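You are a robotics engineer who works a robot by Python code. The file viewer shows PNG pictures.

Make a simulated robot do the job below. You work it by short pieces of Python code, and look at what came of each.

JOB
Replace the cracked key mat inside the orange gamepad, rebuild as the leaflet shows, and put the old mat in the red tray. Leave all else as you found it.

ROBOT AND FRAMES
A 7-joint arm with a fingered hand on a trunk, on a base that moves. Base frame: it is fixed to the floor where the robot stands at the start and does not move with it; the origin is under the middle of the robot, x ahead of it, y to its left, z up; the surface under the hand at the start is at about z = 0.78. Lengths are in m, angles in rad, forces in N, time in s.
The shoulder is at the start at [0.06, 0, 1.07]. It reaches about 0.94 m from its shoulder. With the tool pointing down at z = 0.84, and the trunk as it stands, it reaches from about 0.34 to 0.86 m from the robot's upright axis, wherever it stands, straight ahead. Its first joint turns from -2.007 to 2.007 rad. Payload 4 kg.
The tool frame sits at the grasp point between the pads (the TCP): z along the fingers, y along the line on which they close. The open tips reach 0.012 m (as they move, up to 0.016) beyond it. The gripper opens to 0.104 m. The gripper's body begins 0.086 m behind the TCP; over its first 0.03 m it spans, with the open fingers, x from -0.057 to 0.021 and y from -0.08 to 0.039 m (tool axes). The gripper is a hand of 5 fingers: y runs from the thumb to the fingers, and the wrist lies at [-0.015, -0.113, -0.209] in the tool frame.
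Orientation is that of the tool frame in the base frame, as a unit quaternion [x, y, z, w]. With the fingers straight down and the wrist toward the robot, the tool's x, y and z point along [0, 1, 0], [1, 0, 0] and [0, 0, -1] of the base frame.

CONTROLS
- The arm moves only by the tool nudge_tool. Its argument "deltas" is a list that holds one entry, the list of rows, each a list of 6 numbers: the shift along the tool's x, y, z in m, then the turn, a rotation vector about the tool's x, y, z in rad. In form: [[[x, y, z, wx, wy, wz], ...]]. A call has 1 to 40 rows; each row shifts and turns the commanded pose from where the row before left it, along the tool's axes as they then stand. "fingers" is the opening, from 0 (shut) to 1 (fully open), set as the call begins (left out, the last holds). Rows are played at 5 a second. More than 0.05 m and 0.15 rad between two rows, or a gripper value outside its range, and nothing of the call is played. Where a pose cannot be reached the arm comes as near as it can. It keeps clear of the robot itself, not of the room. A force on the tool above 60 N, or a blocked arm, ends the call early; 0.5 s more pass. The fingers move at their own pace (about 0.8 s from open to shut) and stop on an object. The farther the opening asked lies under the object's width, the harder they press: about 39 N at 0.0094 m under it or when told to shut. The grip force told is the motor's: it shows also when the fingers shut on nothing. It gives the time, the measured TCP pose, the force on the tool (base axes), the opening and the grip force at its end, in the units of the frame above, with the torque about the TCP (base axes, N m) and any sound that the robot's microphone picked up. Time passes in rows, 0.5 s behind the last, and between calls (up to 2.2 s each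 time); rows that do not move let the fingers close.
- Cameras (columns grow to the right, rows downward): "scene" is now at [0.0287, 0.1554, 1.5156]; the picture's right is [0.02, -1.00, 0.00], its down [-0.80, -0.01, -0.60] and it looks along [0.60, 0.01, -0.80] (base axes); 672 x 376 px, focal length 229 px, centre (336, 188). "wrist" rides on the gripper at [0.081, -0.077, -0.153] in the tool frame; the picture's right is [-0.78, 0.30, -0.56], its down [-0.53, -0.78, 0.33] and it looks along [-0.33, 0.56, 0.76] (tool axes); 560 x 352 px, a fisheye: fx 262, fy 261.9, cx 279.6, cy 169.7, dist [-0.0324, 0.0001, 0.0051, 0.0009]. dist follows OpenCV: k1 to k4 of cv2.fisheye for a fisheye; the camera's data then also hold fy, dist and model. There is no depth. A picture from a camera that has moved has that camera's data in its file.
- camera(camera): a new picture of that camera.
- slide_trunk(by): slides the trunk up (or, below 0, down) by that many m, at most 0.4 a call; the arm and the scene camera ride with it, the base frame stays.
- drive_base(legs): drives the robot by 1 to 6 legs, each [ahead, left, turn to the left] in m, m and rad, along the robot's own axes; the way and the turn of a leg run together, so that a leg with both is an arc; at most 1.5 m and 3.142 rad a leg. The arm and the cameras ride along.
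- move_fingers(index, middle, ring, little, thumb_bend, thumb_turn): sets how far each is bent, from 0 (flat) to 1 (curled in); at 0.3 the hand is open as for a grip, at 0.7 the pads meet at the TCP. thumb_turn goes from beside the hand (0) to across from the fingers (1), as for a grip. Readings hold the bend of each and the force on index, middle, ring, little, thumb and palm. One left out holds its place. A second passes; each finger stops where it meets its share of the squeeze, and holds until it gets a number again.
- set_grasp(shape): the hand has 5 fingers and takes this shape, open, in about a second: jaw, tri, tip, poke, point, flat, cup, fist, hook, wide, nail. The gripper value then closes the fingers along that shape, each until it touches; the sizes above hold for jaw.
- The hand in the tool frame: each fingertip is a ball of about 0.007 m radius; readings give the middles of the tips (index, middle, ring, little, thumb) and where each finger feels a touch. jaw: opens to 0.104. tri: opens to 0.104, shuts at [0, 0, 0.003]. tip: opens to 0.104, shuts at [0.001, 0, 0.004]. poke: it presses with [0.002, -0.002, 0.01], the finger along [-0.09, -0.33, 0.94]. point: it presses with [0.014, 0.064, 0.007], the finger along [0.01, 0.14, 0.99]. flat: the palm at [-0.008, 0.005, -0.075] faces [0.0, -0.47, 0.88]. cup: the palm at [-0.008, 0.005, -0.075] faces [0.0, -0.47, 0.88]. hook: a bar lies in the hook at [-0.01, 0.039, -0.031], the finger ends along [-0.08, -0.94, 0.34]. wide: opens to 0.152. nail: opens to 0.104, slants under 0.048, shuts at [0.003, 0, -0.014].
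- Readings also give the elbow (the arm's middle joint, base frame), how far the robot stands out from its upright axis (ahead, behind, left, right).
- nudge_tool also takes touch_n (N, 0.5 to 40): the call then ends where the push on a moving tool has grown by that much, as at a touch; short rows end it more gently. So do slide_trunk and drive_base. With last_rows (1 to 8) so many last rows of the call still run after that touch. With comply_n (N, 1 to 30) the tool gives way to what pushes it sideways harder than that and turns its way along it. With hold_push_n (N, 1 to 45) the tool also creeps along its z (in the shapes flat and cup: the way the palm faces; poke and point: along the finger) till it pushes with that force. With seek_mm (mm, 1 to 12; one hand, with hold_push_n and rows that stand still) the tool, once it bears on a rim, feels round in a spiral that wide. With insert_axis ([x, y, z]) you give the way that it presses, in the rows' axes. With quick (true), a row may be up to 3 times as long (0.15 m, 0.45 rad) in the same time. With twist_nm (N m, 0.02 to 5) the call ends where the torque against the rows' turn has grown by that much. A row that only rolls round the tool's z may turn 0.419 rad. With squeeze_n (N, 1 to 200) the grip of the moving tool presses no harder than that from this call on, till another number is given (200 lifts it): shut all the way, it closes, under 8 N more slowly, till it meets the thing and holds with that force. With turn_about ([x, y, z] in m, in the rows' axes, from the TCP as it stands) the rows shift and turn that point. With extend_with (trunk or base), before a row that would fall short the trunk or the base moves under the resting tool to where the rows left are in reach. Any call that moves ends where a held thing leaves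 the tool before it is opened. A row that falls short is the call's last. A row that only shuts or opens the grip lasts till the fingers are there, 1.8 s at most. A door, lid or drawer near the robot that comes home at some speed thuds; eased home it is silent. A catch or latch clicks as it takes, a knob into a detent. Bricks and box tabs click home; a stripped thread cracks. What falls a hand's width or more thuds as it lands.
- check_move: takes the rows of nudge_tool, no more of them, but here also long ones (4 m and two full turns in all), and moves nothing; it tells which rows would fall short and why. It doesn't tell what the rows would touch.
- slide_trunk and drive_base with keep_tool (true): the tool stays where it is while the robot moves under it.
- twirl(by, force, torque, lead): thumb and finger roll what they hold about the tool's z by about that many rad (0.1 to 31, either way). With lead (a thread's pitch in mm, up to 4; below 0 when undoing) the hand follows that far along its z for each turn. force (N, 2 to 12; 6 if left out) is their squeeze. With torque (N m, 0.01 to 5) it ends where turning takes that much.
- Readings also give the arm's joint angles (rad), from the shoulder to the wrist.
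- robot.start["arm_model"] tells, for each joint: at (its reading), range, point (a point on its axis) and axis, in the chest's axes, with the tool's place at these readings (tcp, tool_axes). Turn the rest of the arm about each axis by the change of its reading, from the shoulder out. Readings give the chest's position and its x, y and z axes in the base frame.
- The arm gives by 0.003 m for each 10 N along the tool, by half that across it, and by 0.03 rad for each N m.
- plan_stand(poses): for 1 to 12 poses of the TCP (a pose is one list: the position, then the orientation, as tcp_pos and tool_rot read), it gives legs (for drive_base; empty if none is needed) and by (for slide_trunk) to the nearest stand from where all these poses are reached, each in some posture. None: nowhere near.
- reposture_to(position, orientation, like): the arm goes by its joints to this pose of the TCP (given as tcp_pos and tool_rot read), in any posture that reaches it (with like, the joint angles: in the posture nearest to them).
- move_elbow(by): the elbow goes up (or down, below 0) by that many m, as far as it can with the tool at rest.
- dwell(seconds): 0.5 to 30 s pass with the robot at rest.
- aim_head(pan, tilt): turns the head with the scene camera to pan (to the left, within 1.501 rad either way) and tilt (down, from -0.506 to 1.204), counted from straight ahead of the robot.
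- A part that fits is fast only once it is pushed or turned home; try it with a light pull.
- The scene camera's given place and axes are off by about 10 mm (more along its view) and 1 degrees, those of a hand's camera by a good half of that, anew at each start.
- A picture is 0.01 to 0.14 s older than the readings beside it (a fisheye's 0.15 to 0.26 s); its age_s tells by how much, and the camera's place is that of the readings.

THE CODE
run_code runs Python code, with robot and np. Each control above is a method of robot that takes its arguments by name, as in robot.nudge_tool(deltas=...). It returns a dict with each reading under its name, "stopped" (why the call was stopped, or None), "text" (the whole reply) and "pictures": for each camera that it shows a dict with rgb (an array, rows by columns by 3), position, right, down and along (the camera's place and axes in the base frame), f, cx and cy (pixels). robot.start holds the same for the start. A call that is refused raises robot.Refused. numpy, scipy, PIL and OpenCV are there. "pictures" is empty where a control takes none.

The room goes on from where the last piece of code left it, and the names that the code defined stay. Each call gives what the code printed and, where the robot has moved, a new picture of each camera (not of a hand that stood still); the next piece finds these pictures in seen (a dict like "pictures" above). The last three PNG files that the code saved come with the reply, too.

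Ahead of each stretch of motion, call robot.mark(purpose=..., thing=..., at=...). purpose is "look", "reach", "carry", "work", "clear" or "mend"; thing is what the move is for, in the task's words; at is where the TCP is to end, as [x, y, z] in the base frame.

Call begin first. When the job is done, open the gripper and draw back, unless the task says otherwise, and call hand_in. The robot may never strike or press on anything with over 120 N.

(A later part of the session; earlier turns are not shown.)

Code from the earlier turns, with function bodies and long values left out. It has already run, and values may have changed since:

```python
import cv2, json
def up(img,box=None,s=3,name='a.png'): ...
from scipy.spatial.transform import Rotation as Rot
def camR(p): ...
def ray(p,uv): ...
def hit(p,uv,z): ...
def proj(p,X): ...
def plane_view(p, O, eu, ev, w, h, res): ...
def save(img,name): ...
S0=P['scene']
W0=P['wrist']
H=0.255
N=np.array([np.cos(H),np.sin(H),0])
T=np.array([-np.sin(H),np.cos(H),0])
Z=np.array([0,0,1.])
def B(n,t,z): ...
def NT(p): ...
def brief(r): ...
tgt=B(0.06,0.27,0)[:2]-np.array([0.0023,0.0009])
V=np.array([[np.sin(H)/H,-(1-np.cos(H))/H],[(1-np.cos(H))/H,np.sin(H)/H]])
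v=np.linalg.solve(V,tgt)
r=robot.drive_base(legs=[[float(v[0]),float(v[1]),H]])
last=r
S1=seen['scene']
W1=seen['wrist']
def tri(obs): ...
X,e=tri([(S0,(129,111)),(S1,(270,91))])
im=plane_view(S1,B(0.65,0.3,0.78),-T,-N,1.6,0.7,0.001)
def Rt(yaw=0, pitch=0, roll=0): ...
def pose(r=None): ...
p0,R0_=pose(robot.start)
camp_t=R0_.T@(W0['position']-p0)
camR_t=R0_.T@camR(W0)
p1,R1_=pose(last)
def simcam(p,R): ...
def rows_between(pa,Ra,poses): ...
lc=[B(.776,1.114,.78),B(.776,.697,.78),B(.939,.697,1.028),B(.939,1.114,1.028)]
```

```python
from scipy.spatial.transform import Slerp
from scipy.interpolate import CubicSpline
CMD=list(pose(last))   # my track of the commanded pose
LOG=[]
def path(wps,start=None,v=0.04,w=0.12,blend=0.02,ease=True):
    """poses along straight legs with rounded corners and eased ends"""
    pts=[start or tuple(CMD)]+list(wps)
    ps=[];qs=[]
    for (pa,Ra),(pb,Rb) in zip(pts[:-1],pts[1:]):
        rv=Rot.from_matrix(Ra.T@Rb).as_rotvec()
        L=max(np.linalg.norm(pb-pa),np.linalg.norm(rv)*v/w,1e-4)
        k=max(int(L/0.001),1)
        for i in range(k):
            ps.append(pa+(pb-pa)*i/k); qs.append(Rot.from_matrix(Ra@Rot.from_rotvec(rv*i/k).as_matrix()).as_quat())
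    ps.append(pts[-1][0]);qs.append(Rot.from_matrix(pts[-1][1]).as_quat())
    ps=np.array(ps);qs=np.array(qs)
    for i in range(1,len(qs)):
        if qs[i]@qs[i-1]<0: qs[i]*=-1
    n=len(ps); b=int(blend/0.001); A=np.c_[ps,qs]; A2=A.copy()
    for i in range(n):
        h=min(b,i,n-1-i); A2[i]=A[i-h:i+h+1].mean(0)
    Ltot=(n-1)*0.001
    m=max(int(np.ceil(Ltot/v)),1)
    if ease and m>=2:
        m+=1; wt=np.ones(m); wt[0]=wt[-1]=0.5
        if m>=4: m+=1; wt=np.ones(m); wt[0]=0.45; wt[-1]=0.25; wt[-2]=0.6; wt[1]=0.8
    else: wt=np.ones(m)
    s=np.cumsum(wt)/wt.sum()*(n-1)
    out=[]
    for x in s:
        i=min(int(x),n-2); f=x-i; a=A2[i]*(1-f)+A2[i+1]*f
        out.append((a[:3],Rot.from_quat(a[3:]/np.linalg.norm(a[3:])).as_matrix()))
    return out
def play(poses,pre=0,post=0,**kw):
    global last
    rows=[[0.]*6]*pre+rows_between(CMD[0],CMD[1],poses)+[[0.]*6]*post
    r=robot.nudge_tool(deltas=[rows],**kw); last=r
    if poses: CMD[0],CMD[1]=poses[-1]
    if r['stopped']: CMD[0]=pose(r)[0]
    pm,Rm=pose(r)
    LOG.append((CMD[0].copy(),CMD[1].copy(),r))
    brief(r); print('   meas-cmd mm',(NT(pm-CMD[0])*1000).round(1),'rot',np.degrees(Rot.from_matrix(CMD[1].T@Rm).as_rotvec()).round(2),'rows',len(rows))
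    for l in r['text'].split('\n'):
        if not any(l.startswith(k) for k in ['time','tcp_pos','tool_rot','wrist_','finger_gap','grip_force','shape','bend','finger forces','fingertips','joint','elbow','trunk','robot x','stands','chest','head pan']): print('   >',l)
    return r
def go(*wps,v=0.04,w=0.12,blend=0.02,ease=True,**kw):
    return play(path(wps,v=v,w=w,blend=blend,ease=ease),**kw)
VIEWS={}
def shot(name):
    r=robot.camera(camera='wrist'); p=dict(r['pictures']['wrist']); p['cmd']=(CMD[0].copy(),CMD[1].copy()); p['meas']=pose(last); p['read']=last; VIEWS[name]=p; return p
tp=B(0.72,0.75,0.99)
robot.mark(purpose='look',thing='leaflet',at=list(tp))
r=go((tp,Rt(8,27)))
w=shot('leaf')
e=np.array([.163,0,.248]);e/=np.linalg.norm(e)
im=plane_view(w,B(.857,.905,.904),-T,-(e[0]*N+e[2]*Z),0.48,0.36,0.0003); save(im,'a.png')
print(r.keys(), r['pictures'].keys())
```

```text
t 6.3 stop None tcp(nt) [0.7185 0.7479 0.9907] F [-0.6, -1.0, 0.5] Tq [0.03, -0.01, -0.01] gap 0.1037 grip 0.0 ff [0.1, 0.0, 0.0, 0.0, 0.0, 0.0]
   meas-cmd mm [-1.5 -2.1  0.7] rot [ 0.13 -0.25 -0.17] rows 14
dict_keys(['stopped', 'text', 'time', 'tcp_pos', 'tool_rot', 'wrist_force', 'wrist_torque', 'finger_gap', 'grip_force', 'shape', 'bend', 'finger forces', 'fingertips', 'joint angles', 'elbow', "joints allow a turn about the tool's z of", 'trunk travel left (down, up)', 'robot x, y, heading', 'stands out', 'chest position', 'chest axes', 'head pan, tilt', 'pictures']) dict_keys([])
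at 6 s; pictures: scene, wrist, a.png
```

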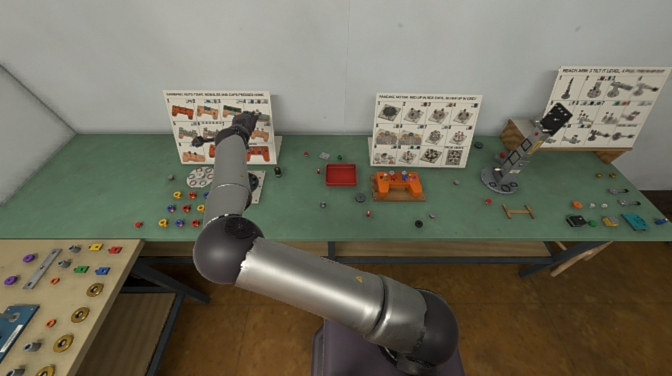

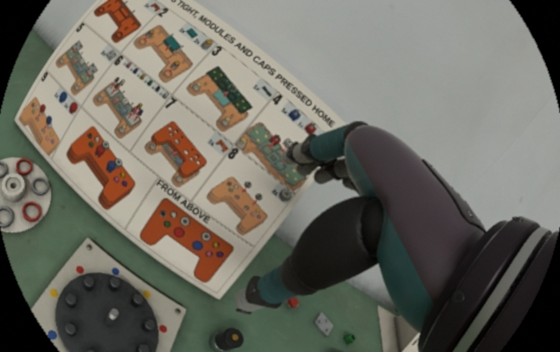

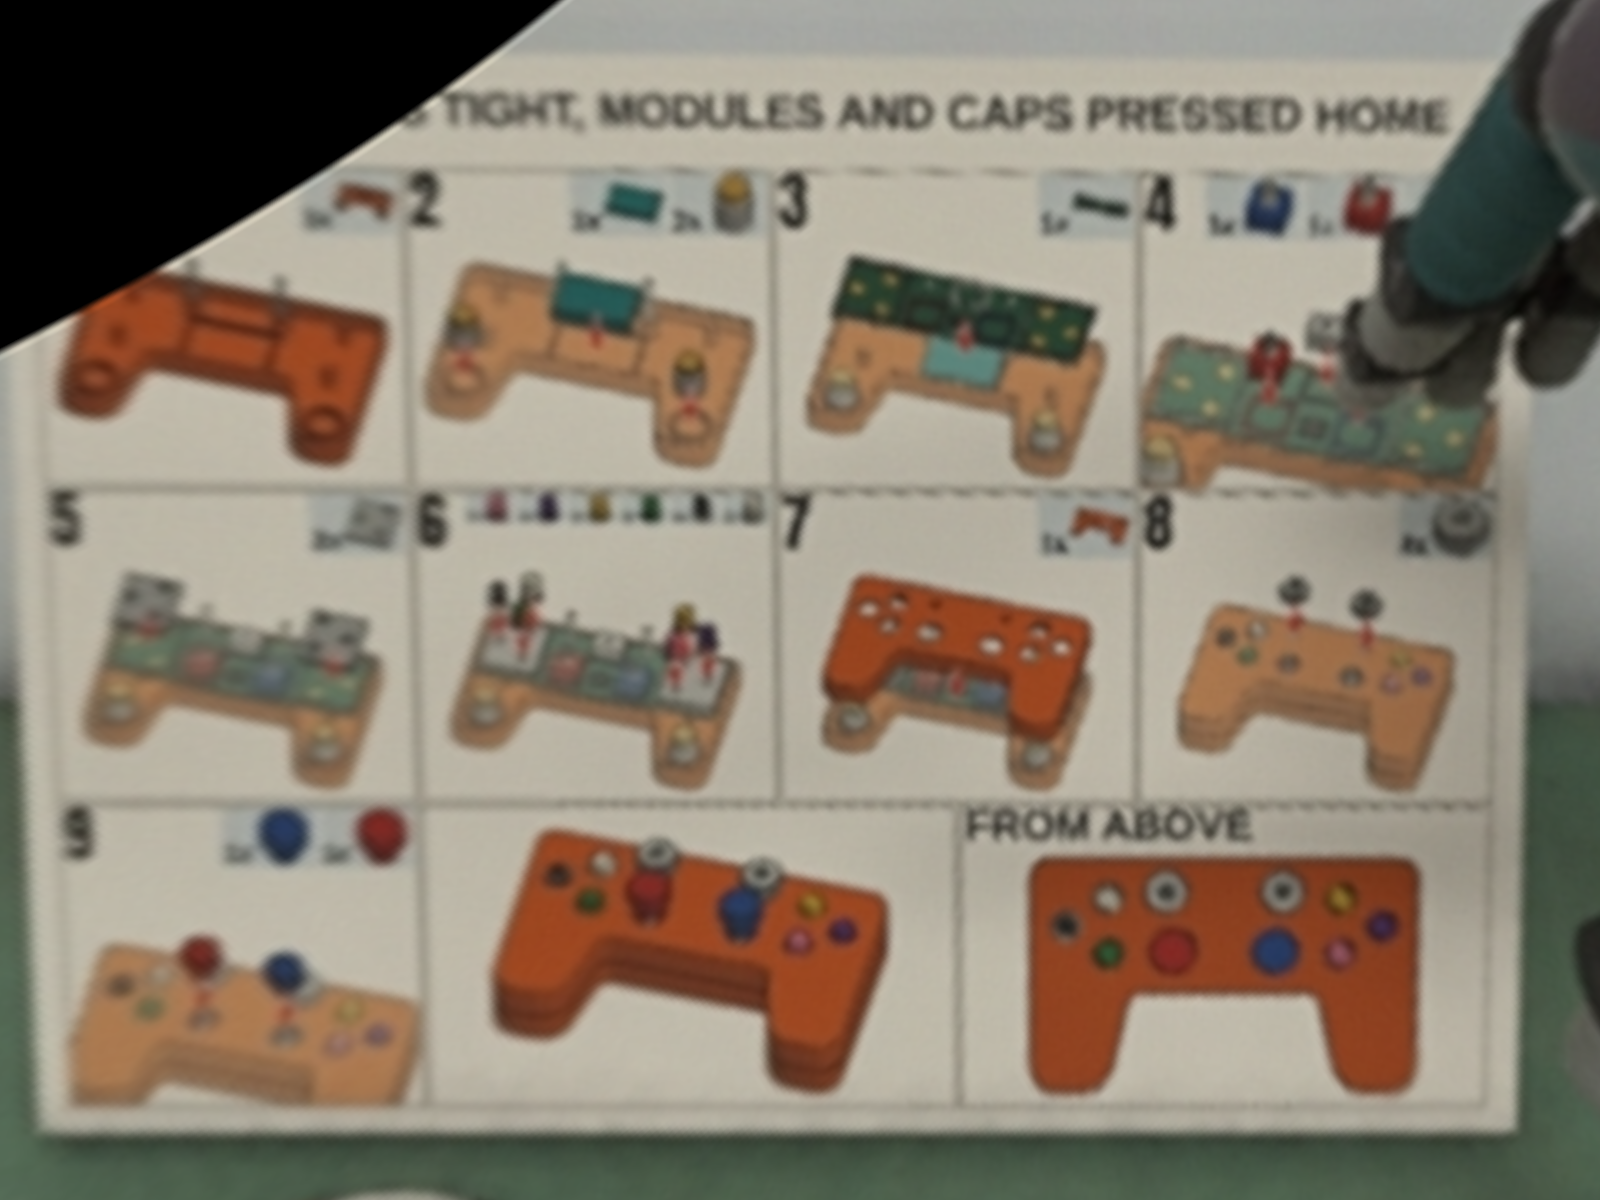

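```python
def shot(name,n=5):
    ps=[robot.camera(camera='wrist') for _ in range(n)]
    p=dict(ps[-1]['pictures']['wrist'])
    p['rgb']=np.mean([q['pictures']['wrist']['rgb'].astype(float) for q in ps],0).round().astype(np.uint8)
    p['cmd']=(CMD[0].copy(),CMD[1].copy()); p['meas']=pose(last); p['read']=last; p['given']=(p['position'].copy(),camR(p)); VIEWS[name]=p
    p['all']=[(q['pictures']['wrist']['position'],q.get('time')) for q in ps]
    return p
def sharp(im,s=3,a=1.0):
    f=im.astype(np.float32); return np.clip(f+a*(f-cv2.GaussianBlur(f,(0,0),s)),0,255).astype(np.uint8)
w=shot('leaf',6); print(w['all'])
dn=-(e[0]*N+e[2]*Z)
im=plane_view(w,B(.857,.905,.904)+T*0.115+dn*0.012,-T,dn,0.23,0.11,0.00014); save(sharp(im,9,1.2),'a.png')
im=plane_view(w,B(.857,.905,.904)-T*0.11-dn*0.035,-T,dn,0.23,0.2,0.00016); save(sharp(im,7,1.2),'b.png')
up(sharp(w['rgb'],1.2,1),(280,285,380,352),12,'c.png')
print(last['text'])
```

```text
[(array([0.3476, 0.9282, 1.0921]), None), (array([0.3476, 0.9282, 1.0921]), None), (array([0.3476, 0.9282, 1.0921]), None), (array([0.3476, 0.9282, 1.0921]), None), (array([0.3476, 0.9282, 1.0921]), None), (array([0.3476, 0.9282, 1.0921]), None)]
time: 6.3
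tcp_pos: [0.5066, 0.9049, 0.9907]
tool_rot: [0.539, 0.81, 0.192, 0.131]
wrist_force: [-0.6, -1.0, 0.5]
wrist_torque: [0.03, -0.01, -0.01]
finger_gap: 0.1037
grip_force: 0.0
shape: jaw
bend: [0.3, 0.3, 0.3, 0.3, 0.3, 0.97]
finger forces: [0.1, 0.0, 0.0, 0.0, 0.0, 0.0]
fingertips: [[0.0055, 0.0587, 0.0031], [-0.0106, 0.0593, 0.0047], [-0.0275, 0.0589, -0.0003], [-0.043, 0.0578, -0.0192], [0.0003, -0.0596, 0.0017]]
joint angles: [-1.314, 1.182, -1.093, 1.114, 0.333, 0.311, 0.735]
elbow: [0.0522, 0.6162, 1.2038]
joints allow a turn about the tool's z of: [1.047, -1.92]
trunk travel left (down, up): [-0.65, 0.34]
robot x, y, heading: [-0.0104, 0.2806, 0.245]
stands out: [0.721, 0.276, 0.504, 0.276]
chest position: [-0.0097, 0.2831, 1.0697]
chest axes: [[0.9698, 0.2441, -0.0012], [-0.2441, 0.9697, -0.0025], [0.0005, 0.0027, 1.0]]
head pan, tilt: [0.017, 0.92]
at 6 s; pictures: a.png, b.png, c.png
```

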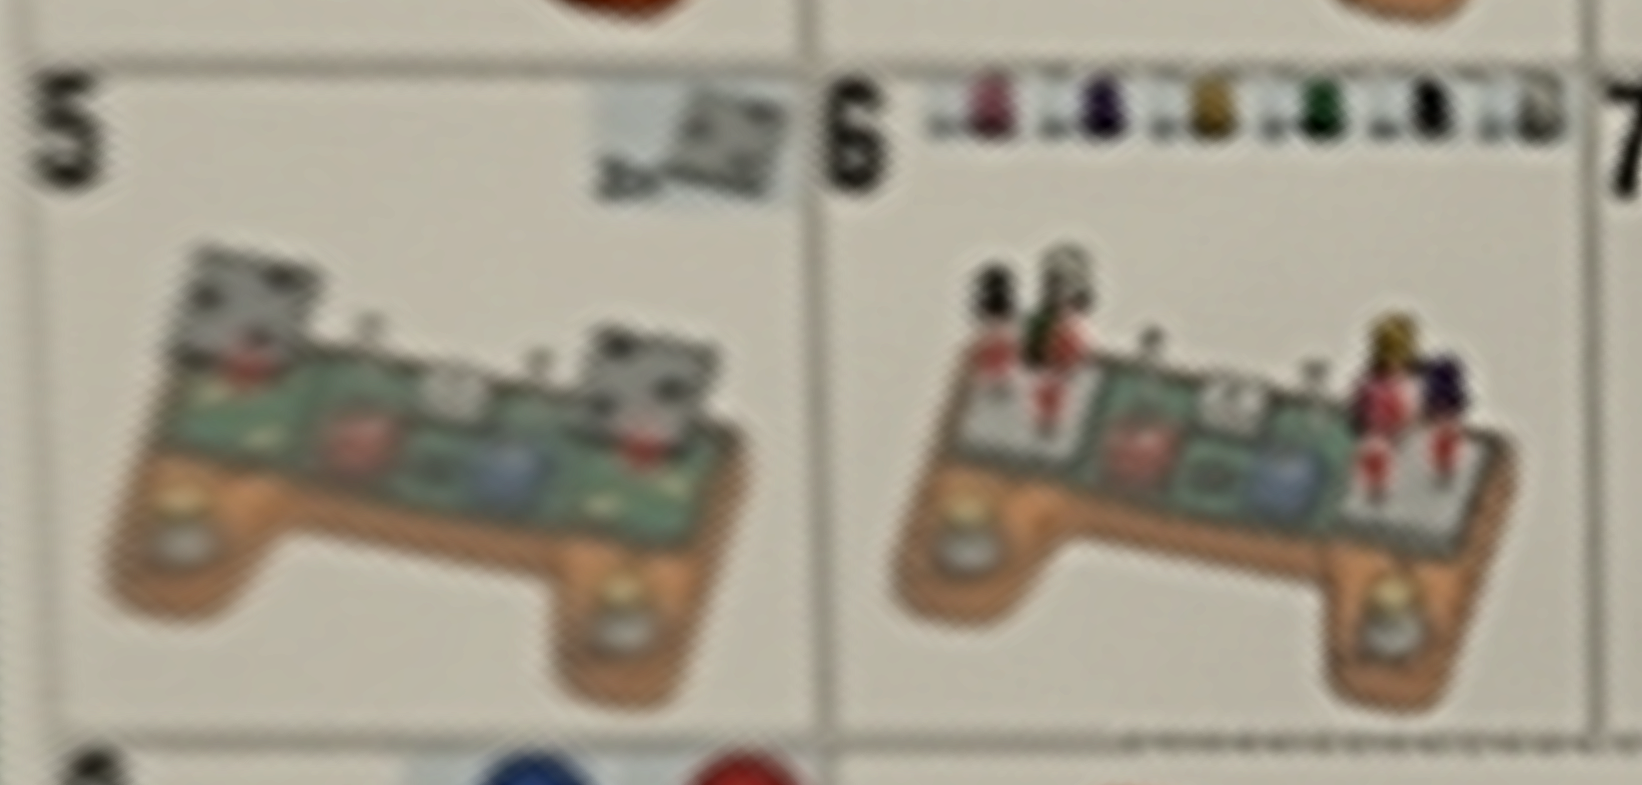

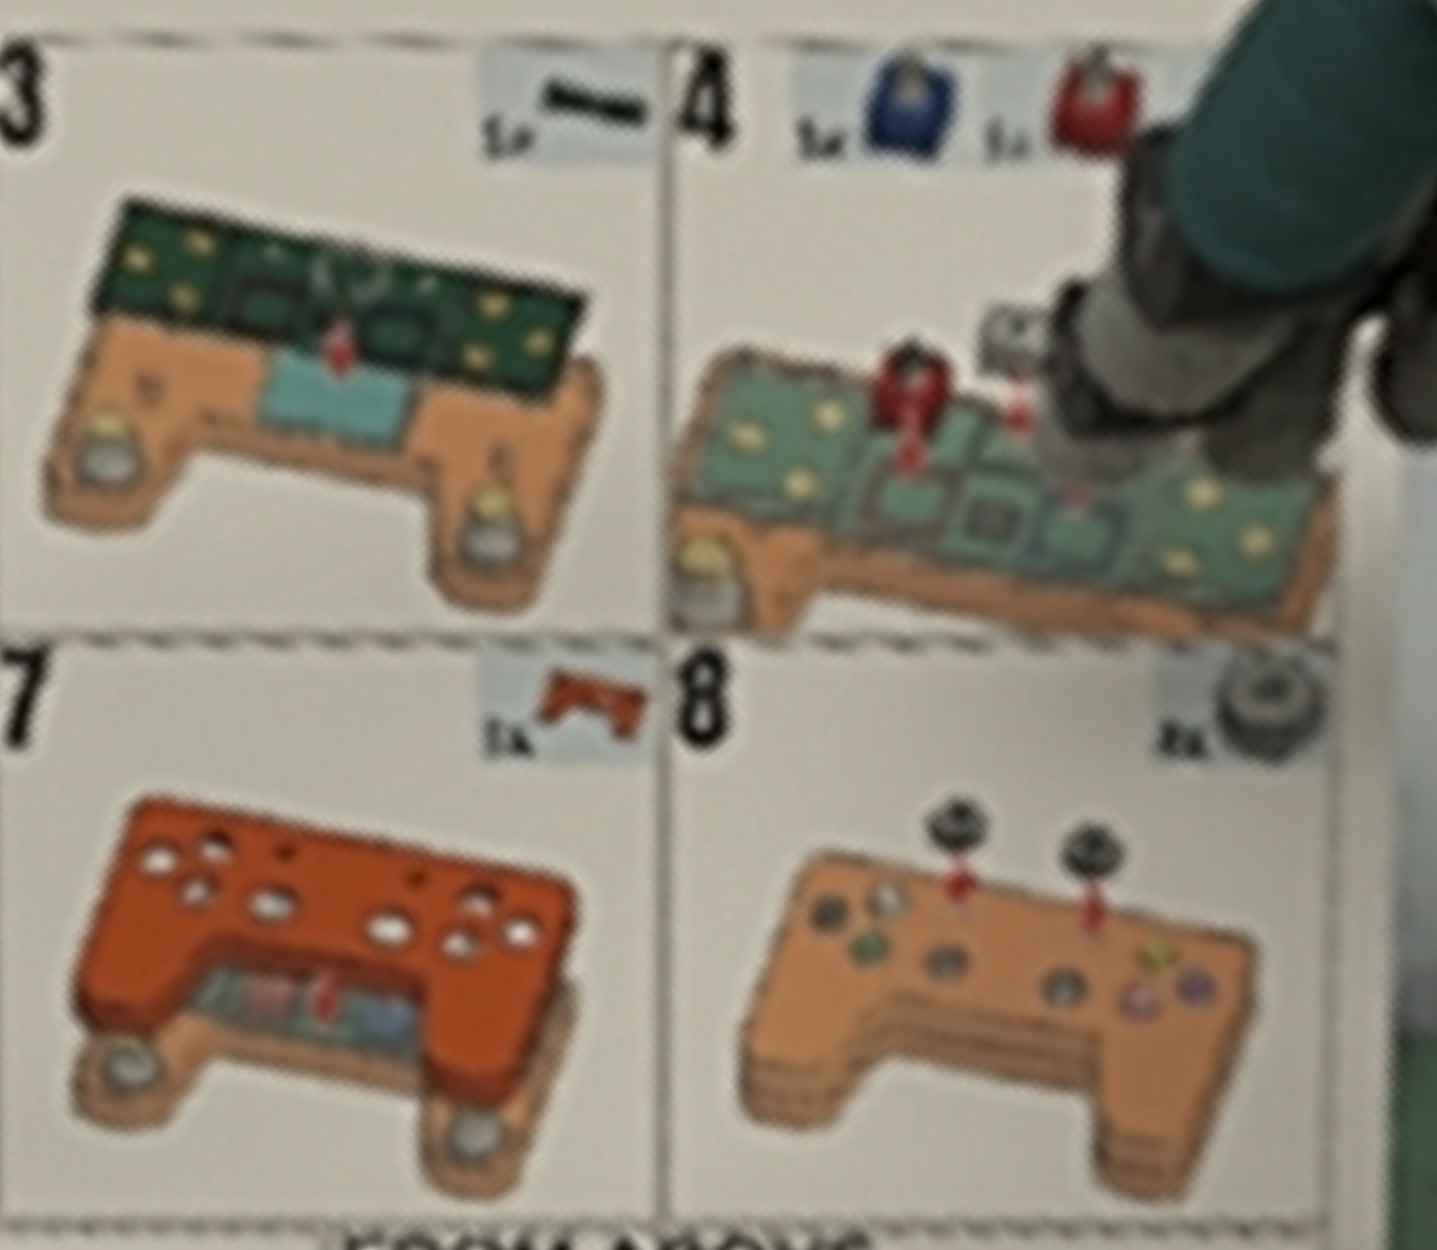

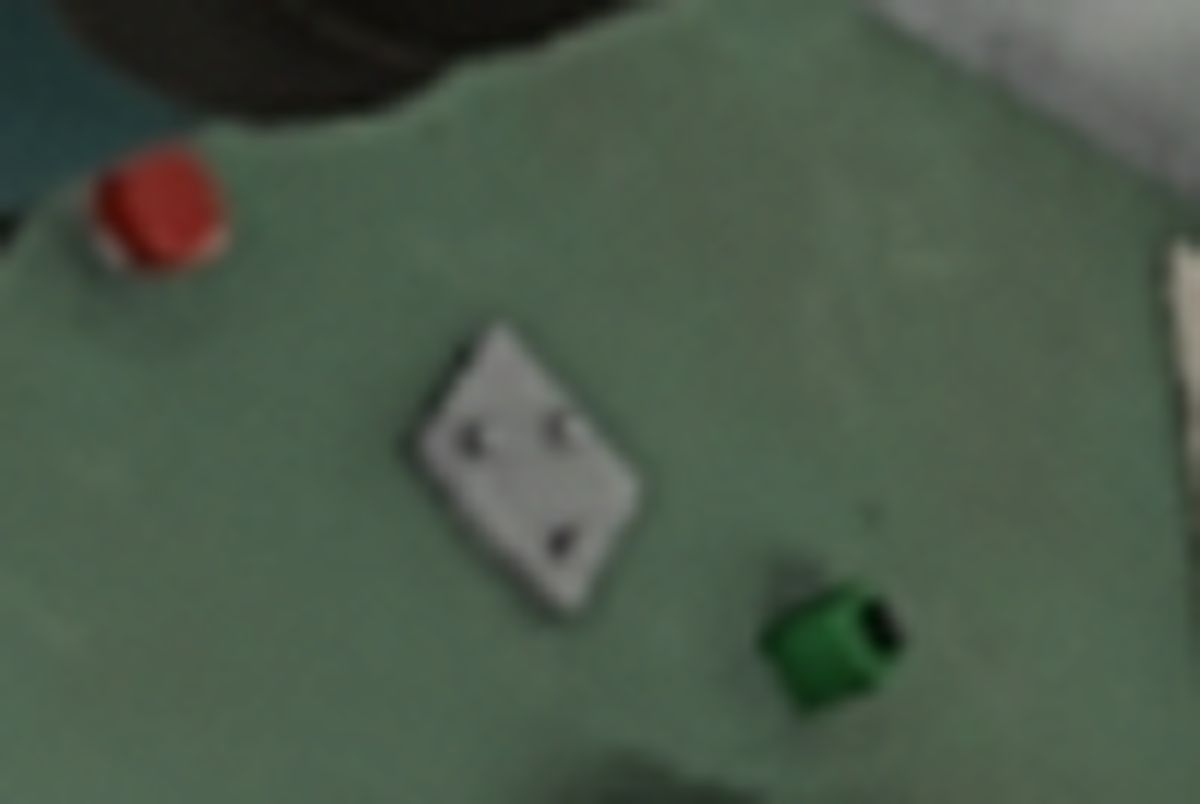

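```python
VIEWS['W0']=dict(W0);VIEWS['W1']=dict(W1)
f0=lambda x,y:((x+.5)/3-.5,(y+.5)/3-.5)
f1=lambda x,y:(90+(x+.5)/5-.5,10+(y+.5)/5-.5)
for n,a,b in [('black',(155,110),(986,880)),('white',(193,103),(1046,876)),('green',(167,136),(1024,943)),('nutL',(236,98),(1129,900)),('capR',(210,126),(1130,975)),('screwFL',(41,262),(765,1098)),('boardFL',(22,272),(716,1108))]:
    X,e_=tri([(W0,f0(*a)),(W1,f1(*b))]); print(n,NT(X),e_)
for n,a,z in [('capB',(283,156),.845),('nutR',(315,128),.835)]:
    print(n,NT(hit(W0,f0(*a),z)))
for yaw in (-90,-60,-45,0,45,60,90):
    print(yaw,robot.check_move(deltas=[rows_between(*CMD,[(B(0.66,0.17,0.95),Rt(yaw)),(B(0.66,0.17,0.83),Rt(yaw))])])['text'].split('fingertips')[0][:400])
```

```text
black [0.6585 0.2499 0.8295] [array([-1.1,  2. ]), array([ 1.4, -1.7])]
white [0.6702 0.232  0.8307] [array([-0.9,  1.6]), array([ 1.1, -1.3])]
green [0.6469 0.2316 0.8293] [array([-0.9,  1.7]), array([ 1.1, -1.4])]
nutL [0.6743 0.2062 0.8391] [array([-1. ,  1.7]), array([ 1.2, -1.4])]
capR [0.6476 0.2031 0.8451] [array([-1. ,  1.9]), array([ 1.3, -1.5])]
screwFL [0.5794 0.2755 0.7949] [array([-0.8,  1.6]), array([ 1.1, -1.5])]
boardFL [0.572  0.2861 0.7909] [array([-1.,  2.]), array([ 1.3, -1.9])]
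capB [0.6493 0.1583 0.845 ]
nutR [0.6806 0.1585 0.835 ]
-90 every row is in reach

-60 every row is in reach

-45 every row is in reach

0 every row is in reach

45 every row is in reach

60 every row is in reach

90 every row is in reach
at 6 s; pictures: scene, wrist
```

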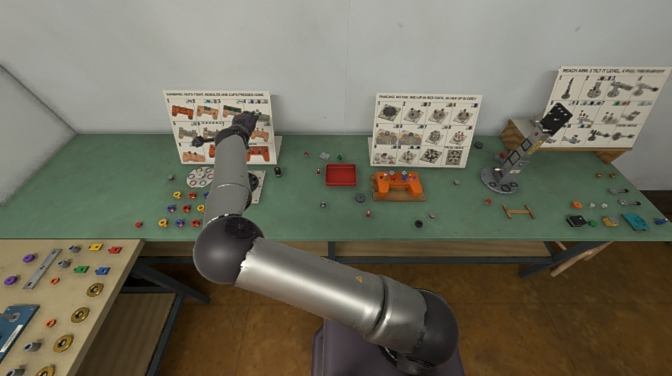

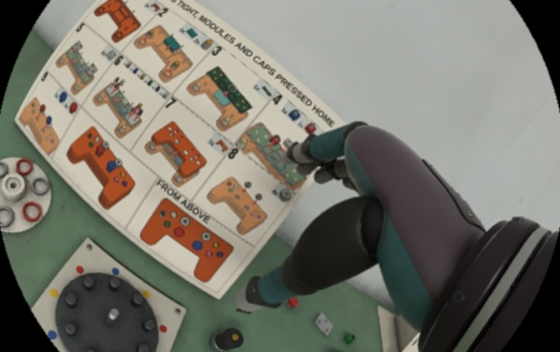

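```python
robot.mark(purpose='reach',thing='blue stick cap',at=list(B(0.648,0.158,0.90)))
r=go((B(0.68,0.37,0.93),Rt(10,5)))
w=shot('way1')
r=go((B(0.648,0.158,0.91),Rt(-15,0)))
r=robot.set_grasp(shape='tip'); last=r; print(r['text'])
w=shot('hov1')
up(VIEWS['way1']['rgb'],None,3,'a.png');up(w['rgb'],None,3,'b.png')
```

```text
t 9.2 stop None tcp(nt) [0.6765 0.369  0.9312] F [0.2, -0.1, -0.1] Tq [0.0, 0.04, -0.02] gap 0.1037 grip 0.1 ff [0.0, 0.1, 0.1, 0.0, 0.0, 0.0]
   meas-cmd mm [-3.5 -1.   1.2] rot [-0.34  0.17 -0.23] rows 12
t 12.1 stop None tcp(nt) [0.6469 0.1595 0.9109] F [0.2, 0.2, 0.5] Tq [0.01, 0.02, 0.03] gap 0.1037 grip 0.1 ff [0.0, 0.0, 0.0, 0.1, 0.1, 0.0]
   meas-cmd mm [-1.1  1.5  0.9] rot [ 0.16  0.16 -0.23] rows 8
time: 13.0
tcp_pos: [0.5853, 0.3174, 0.9114]
tool_rot: [0.709, 0.705, 0.0, -0.002]
wrist_force: [0.3, 0.5, -0.2]
wrist_torque: [-0.02, 0.0, 0.03]
finger_gap: 0.103
grip_force: 0.0
shape: tip
bend: [0.31, 0.92, 0.93, 0.93, 0.3, 0.97]
finger forces: [0.1, 0.0, 0.0, 0.0, 0.0, 0.1]
fingertips: [[0.0013, 0.0591, 0.0029], [-0.0097, -0.0026, -0.0457], [-0.0252, -0.007, -0.0522], [-0.0369, -0.0087, -0.0568], [0.0003, -0.0596, 0.0017]]
joint angles: [0.213, 0.536, -0.024, 1.833, 0.009, 0.129, 0.014]
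elbow: [0.2259, 0.2966, 1.3722]
trunk travel left (down, up): [-0.65, 0.34]
robot x, y, heading: [-0.0103, 0.2806, 0.245]
stands out: [0.653, 0.276, 0.276, 0.276]
chest position: [-0.0093, 0.2803, 1.0691]
chest axes: [[0.9698, 0.2441, -0.0015], [-0.2441, 0.9698, -0.0003], [0.0013, 0.0006, 1.0]]
head pan, tilt: [0.017, 0.92]
at 13 s; pictures: scene, wrist, a.png, b.png
```

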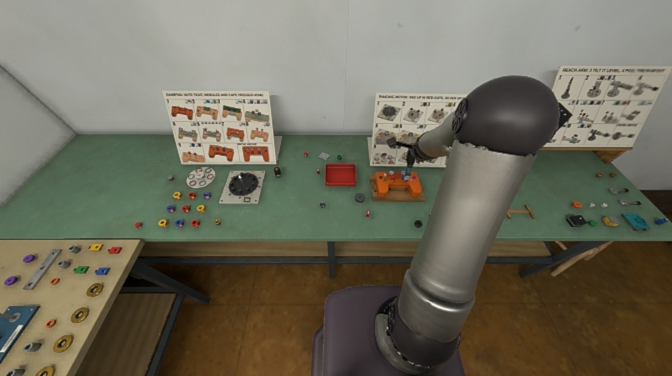

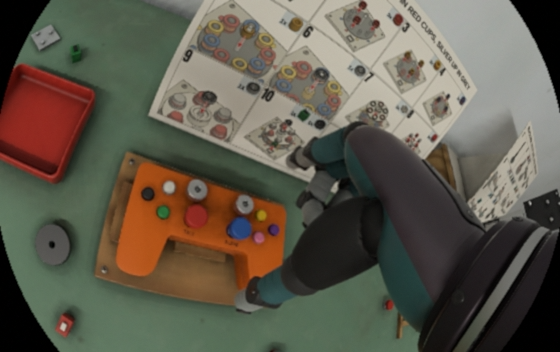

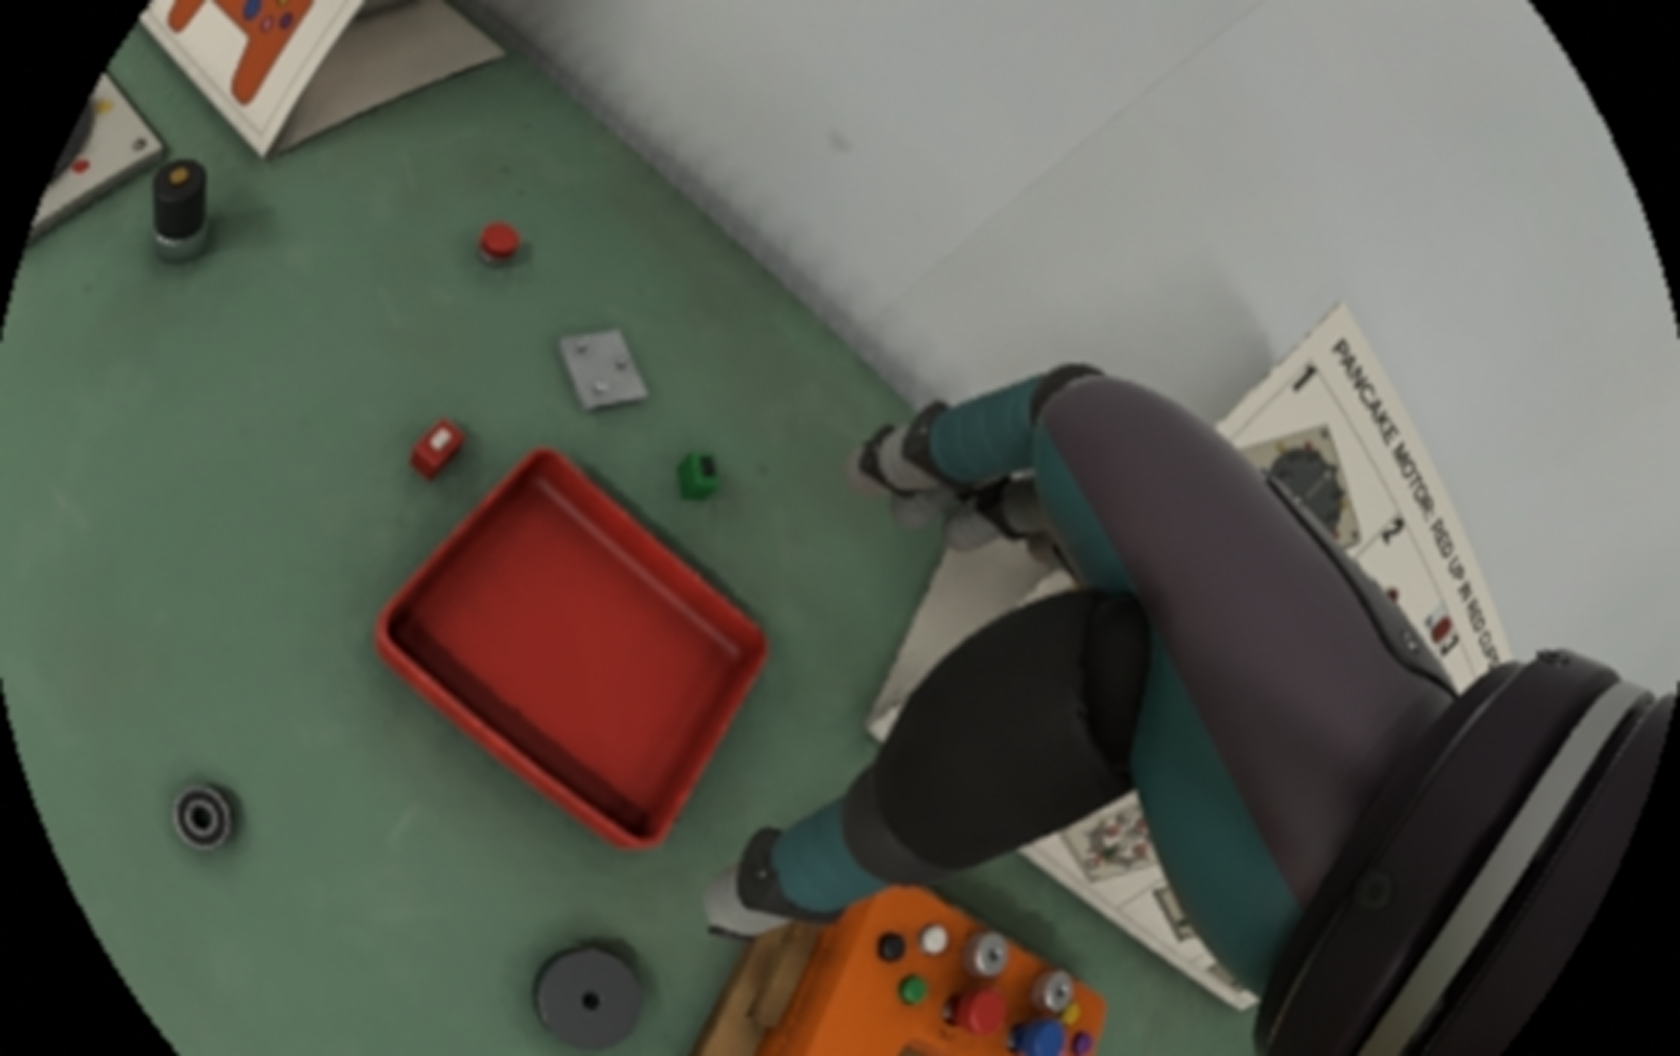

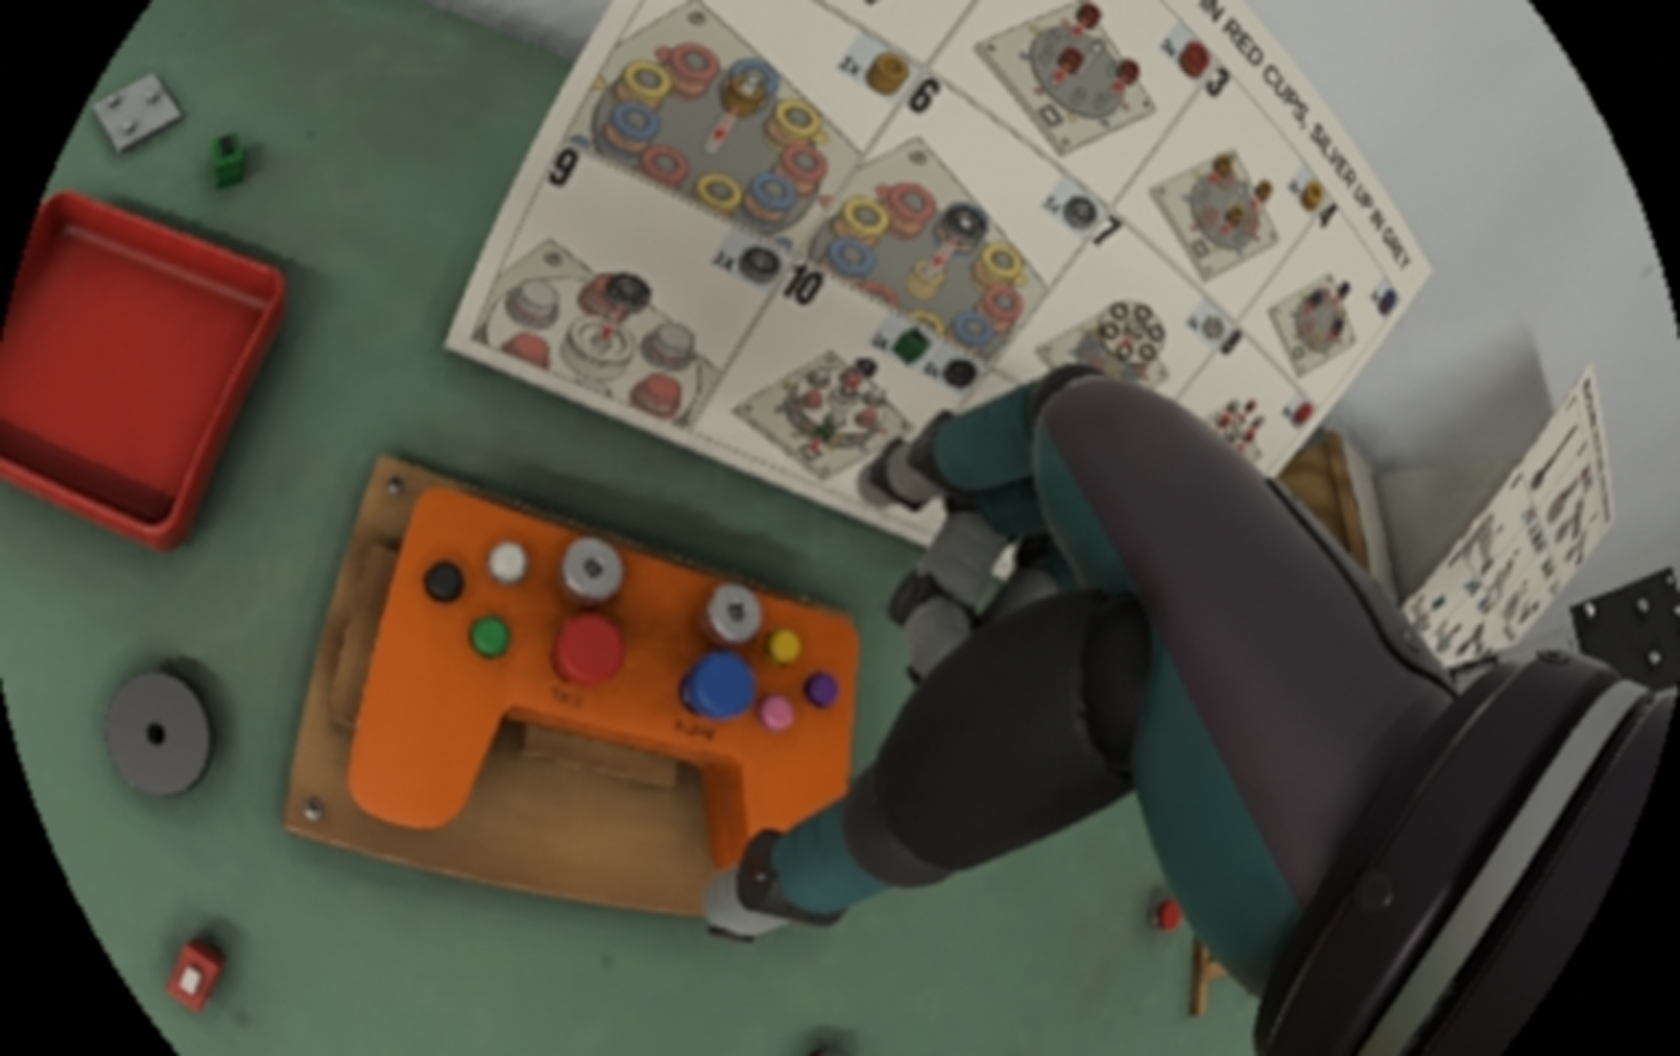

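```python
for k,v in VIEWS.items():
    if 'meas' in v:
        p,R=v['meas']; pc,Rc=v['cmd']
        print(k,R.T@(v['position']-p),np.degrees(Rot.from_matrix(camR_t.T@R.T@camR(v)).as_rotvec()),' | cmd',Rc.T@(v['position']-pc),np.degrees(Rot.from_matrix(camR_t.T@Rc.T@camR(v)).as_rotvec()))
def blob(p,uv,rad,bg=None):
    """centroid of the patch whose colour is like the one at uv"""
    s=4; im=p['rgb']; x0,y0=int(round(uv[0]))-rad,int(round(uv[1]))-rad
    M=np.array([[1/s,0,x0],[0,1/s,y0]],float)
    c=cv2.warpAffine(im,M,(2*rad*s+1,2*rad*s+1),flags=cv2.INTER_CUBIC|cv2.WARP_INVERSE_MAP,borderMode=cv2.BORDER_REPLICATE).astype(float)
    cx,cy=int((uv[0]-x0)*s),int((uv[1]-y0)*s)
    fg=c[cy-3:cy+4,cx-3:cx+4].reshape(-1,3).mean(0)
    yy,xx=np.mgrid[:c.shape[0],:c.shape[1]]; rr=np.hypot(xx-cx,yy-cy)/s
    if bg is None: bg=np.median(c[(rr>rad*0.8)&(rr<rad)],0)
    a=((c-bg)@(fg-bg))/((fg-bg)@(fg-bg))
    m=((a>0.55)&(rr<rad)).astype(np.uint8)
    n,lab=cv2.connectedComponents(m); m=lab==lab[cy,cx]
    return np.array([xx[m].mean()/s+x0,yy[m].mean()/s+y0])
def sheet(items,name,rad=14,s=7,cols=8):
    tiles=[]
    for p,uv,lab in items:
        M=np.array([[1/s,0,uv[0]-rad],[0,1/s,uv[1]-rad]],float)
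        c=cv2.warpAffine(p['rgb'],M,(2*rad*s+1,2*rad*s+1),flags=cv2.INTER_CUBIC|cv2.WARP_INVERSE_MAP)
        cv2.drawMarker(c,(rad*s,rad*s),(0,255,255),cv2.MARKER_CROSS,14,1); cv2.putText(c,lab,(2,14),0,0.5,(255,255,0),1); tiles.append(c)
    while len(tiles)%cols: tiles.append(tiles[0]*0)
    save(np.vstack([np.hstack(tiles[i:i+cols]) for i in range(0,len(tiles),cols)]),name)
raw={
'W0':{'black':f0(155,110),'white':f0(193,103),'green':f0(167,136),'yellow':f0(352,160),'purple':f0(372,191),'pink':f0(329,196),'nutL':f0(236,98),'nutR':f0(315,128)},
'W1':{'black':f1(986,880),'white':f1(1046,876),'green':f1(1024,943),'nutL':f1(1131,902),'disc':f1(588,973),'bear':f1(60,787),'redtop':f1(382,75),'lab1':f1(343,298),'lab2':f1(571,1267)},
'way1':{'black':f0(890,946),'white':f0(933,938),'green':f0(912,989),'nutL':f0(991,956),'nutR':f0(1058,992),'purple':f0(1082,1043),'disc':f0(590,1000),'bear':f0(201,817),'redtop':f0(500,240),'lab1':f0(441,438),'captop':f0(179,176)},
'hov1':{'black':f0(443,581),'white':f0(507,562),'green':f0(490,636),'yellow':f0(784,646),'purple':f0(821,689),'pink':f0(776,713),'nutL':f0(593,567),'nutR':f0(736,611),'disc':f0(156,733),'lab2':f0(190,980)},
'leaf':{'redtop':(280+170/12-.5,285+200/12-.5),'captop':(234,338.5)}}
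OBS={};it=[]
for k,d in raw.items():
    OBS[k]={}
    for n,uv in d.items():
        u=np.array(uv) if n.startswith('nut') or n=='bear' else blob(VIEWS[k],uv,10 if k=='hov1' else 7)
        OBS[k][n]=u; it.append((VIEWS[k],u,k+' '+n))
sheet(it,'a.png')
```

```text
leaf [ 0.0822 -0.0769 -0.1531] [-0.099   0.0213  0.032 ]  | cmd [ 0.0807 -0.0781 -0.1544] [-0.1804  0.0916 -0.279 ]
way1 [ 0.0823 -0.0756 -0.1533] [-0.1682  0.0582 -0.1116]  | cmd [ 0.0812 -0.0804 -0.1546] [ 0.2764  0.0327 -0.0753]
hov1 [ 0.0794 -0.0787 -0.1528] [-0.0025  0.175  -0.1855]  | cmd [ 0.0799 -0.0802 -0.1546] [-0.0443 -0.0592 -0.1997]
at 13 s; pictures: a.png
```

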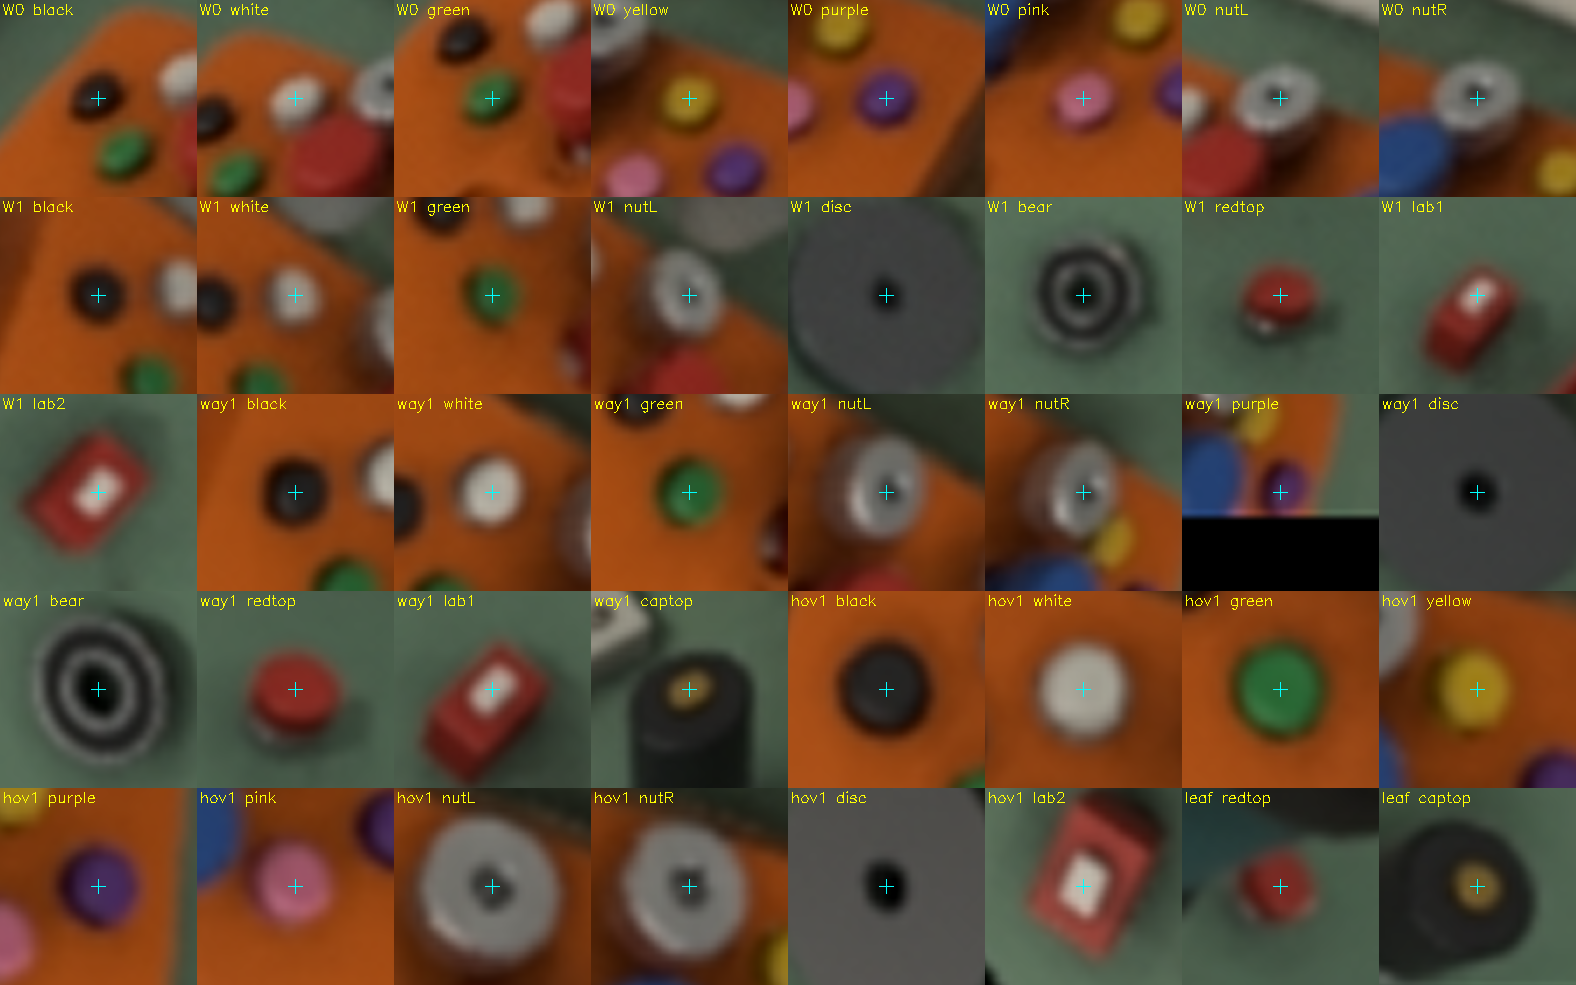

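```python
from scipy.optimize import least_squares
for k,v in VIEWS.items():
    if 'given' not in v: v['given']=(np.array(v['position']).copy(),camR(v))
OFF=np.zeros(6)
def setpose(v,pos,R):
    c=dict(v); c['position']=pos; c['right'],c['down'],c['along']=R[:,0],R[:,1],R[:,2]; return c
def corr(v,off=None,d=np.zeros(6)):
    off=OFF if off is None else off
    p,R=v['given']; 
    return setpose(v,p+R@off[:3]+d[:3],Rot.from_rotvec(d[3:]).as_matrix()@R@Rot.from_rotvec(off[3:]).as_matrix())
def bundle(OBS,sp=0.0006,sr=0.0015,verbose=True,loose=('W0','W1')):
    ks=list(OBS); names=[n for n in dict.fromkeys(n for k in ks for n in OBS[k]) if sum(n in OBS[k] for k in ks)>=2]
    X0=np.array([tri([(corr(VIEWS[k]),OBS[k][n]) for k in ks if n in OBS[k]])[0] for n in names])
    def res(x):
        off=x[:6]; D=x[6:6+6*len(ks)].reshape(-1,6); X=x[6+6*len(ks):].reshape(-1,3)
        out=[off[:3]/0.004,off[3:]/0.008]
        for k,d in zip(ks,D):
            f=2.5 if k in loose else 1
            out+=[d[:3]/sp/f,d[3:]/sr/f]
            c=corr(VIEWS[k],off,d); ns=[n for n in OBS[k] if n in names]
            if ns: out.append(((np.atleast_2d(proj(c,X[[names.index(n) for n in ns]]))-np.array([OBS[k][n] for n in ns]))/0.35).ravel())
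        return np.concatenate(out)
    x0=np.r_[OFF,np.zeros(6*len(ks)),X0.ravel()]
    s=least_squares(res,x0,x_scale=0.001,loss='soft_l1',f_scale=2)
    cov=np.linalg.inv(s.jac.T@s.jac); sd=np.sqrt(np.diag(cov))
    off=s.x[:6]; D=s.x[6:6+6*len(ks)].reshape(-1,6); X=s.x[6+6*len(ks):].reshape(-1,3)
    if verbose:
        print('off mm',off[:3]*1000,'deg',np.degrees(off[3:]),'sd',sd[:3]*1000,np.degrees(sd[3:6]),'cost',s.cost,len(s.fun))
        for k,d in zip(ks,D):
            c=corr(VIEWS[k],off,d); e_=[np.linalg.norm(proj(c,X[names.index(n)])-OBS[k][n]) for n in OBS[k] if n in names]
            print(k,(NT(d[:3])*1000).round(2),np.degrees(d[3:]).round(2),'err',np.round(e_,1))
        for n,x,s_ in zip(names,X,sd[6+6*len(ks):].reshape(-1,3)): print(n,NT(x),(s_*1000).round(1))
    return off,dict(zip(ks,D)),dict(zip(names,X))
off,DD,MAP=bundle(OBS)
```

```text
off mm [1.5571 0.8274 2.0786] deg [-0.06    0.1301 -0.4461] sd [2.8039 2.8009 3.2929] [0.2924 0.3111 0.1895] cost 7.220029686054908 116
W0 [-0.34  0.07  0.33] [0.01 0.   0.04] err [0.1 0.2 0.1 0.1 0.2 0.1 0.2 0.4]
W1 [ 0.33 -1.68  0.35] [-0.09 -0.1  -0.03] err [0.1 0.2 0.1 0.2 0.1 0.  0.1 0.1 0.1]
way1 [0.05 0.11 0.16] [-0.03 -0.    0.06] err [0.2 0.1 0.2 0.4 0.1 0.2 0.1 0.  0.1 0.1 0. ]
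hov1 [-0.08  0.1  -0.3 ] [ 0.02  0.01 -0.06] err [0.2 0.1 0.2 0.1 0.1 0.1 0.3 0.4 0.  0.1]
leaf [0.02 0.01 0.03] [-0.   -0.01  0.01] err [0.1 0. ]
black [0.6567 0.2448 0.8292] [3.3 2.7 4. ]
white [0.6682 0.2276 0.8322] [3.3 2.7 4. ]
green [0.6449 0.2269 0.8298] [3.2 2.6 4. ]
yellow [0.6688 0.1278 0.8325] [3.3 2.8 4.1]
purple [0.6574 0.1102 0.8299] [3.3 2.8 4.1]
pink [0.6444 0.1277 0.8323] [3.2 2.8 4.1]
nutL [0.6722 0.2019 0.8405] [3.3 2.7 4.1]
nutR [0.6727 0.1521 0.8402] [3.3 2.8 4.1]
disc [0.5835 0.3297 0.7953] [3.  2.6 4.1]
bear [0.5495 0.4764 0.7869] [2.9 2.7 4.5]
redtop [0.825  0.5644 0.7911] [3.4 3.1 4.3]
lab1 [0.7211 0.5021 0.7973] [3.9 3.3 5.3]
lab2 [0.5099 0.304  0.8025] [2.7 2.4 4.2]
captop [0.7003 0.6717 0.8231] [3.3 2.8 3.9]
at 13 s; pictures: none, as the robot has not moved
```

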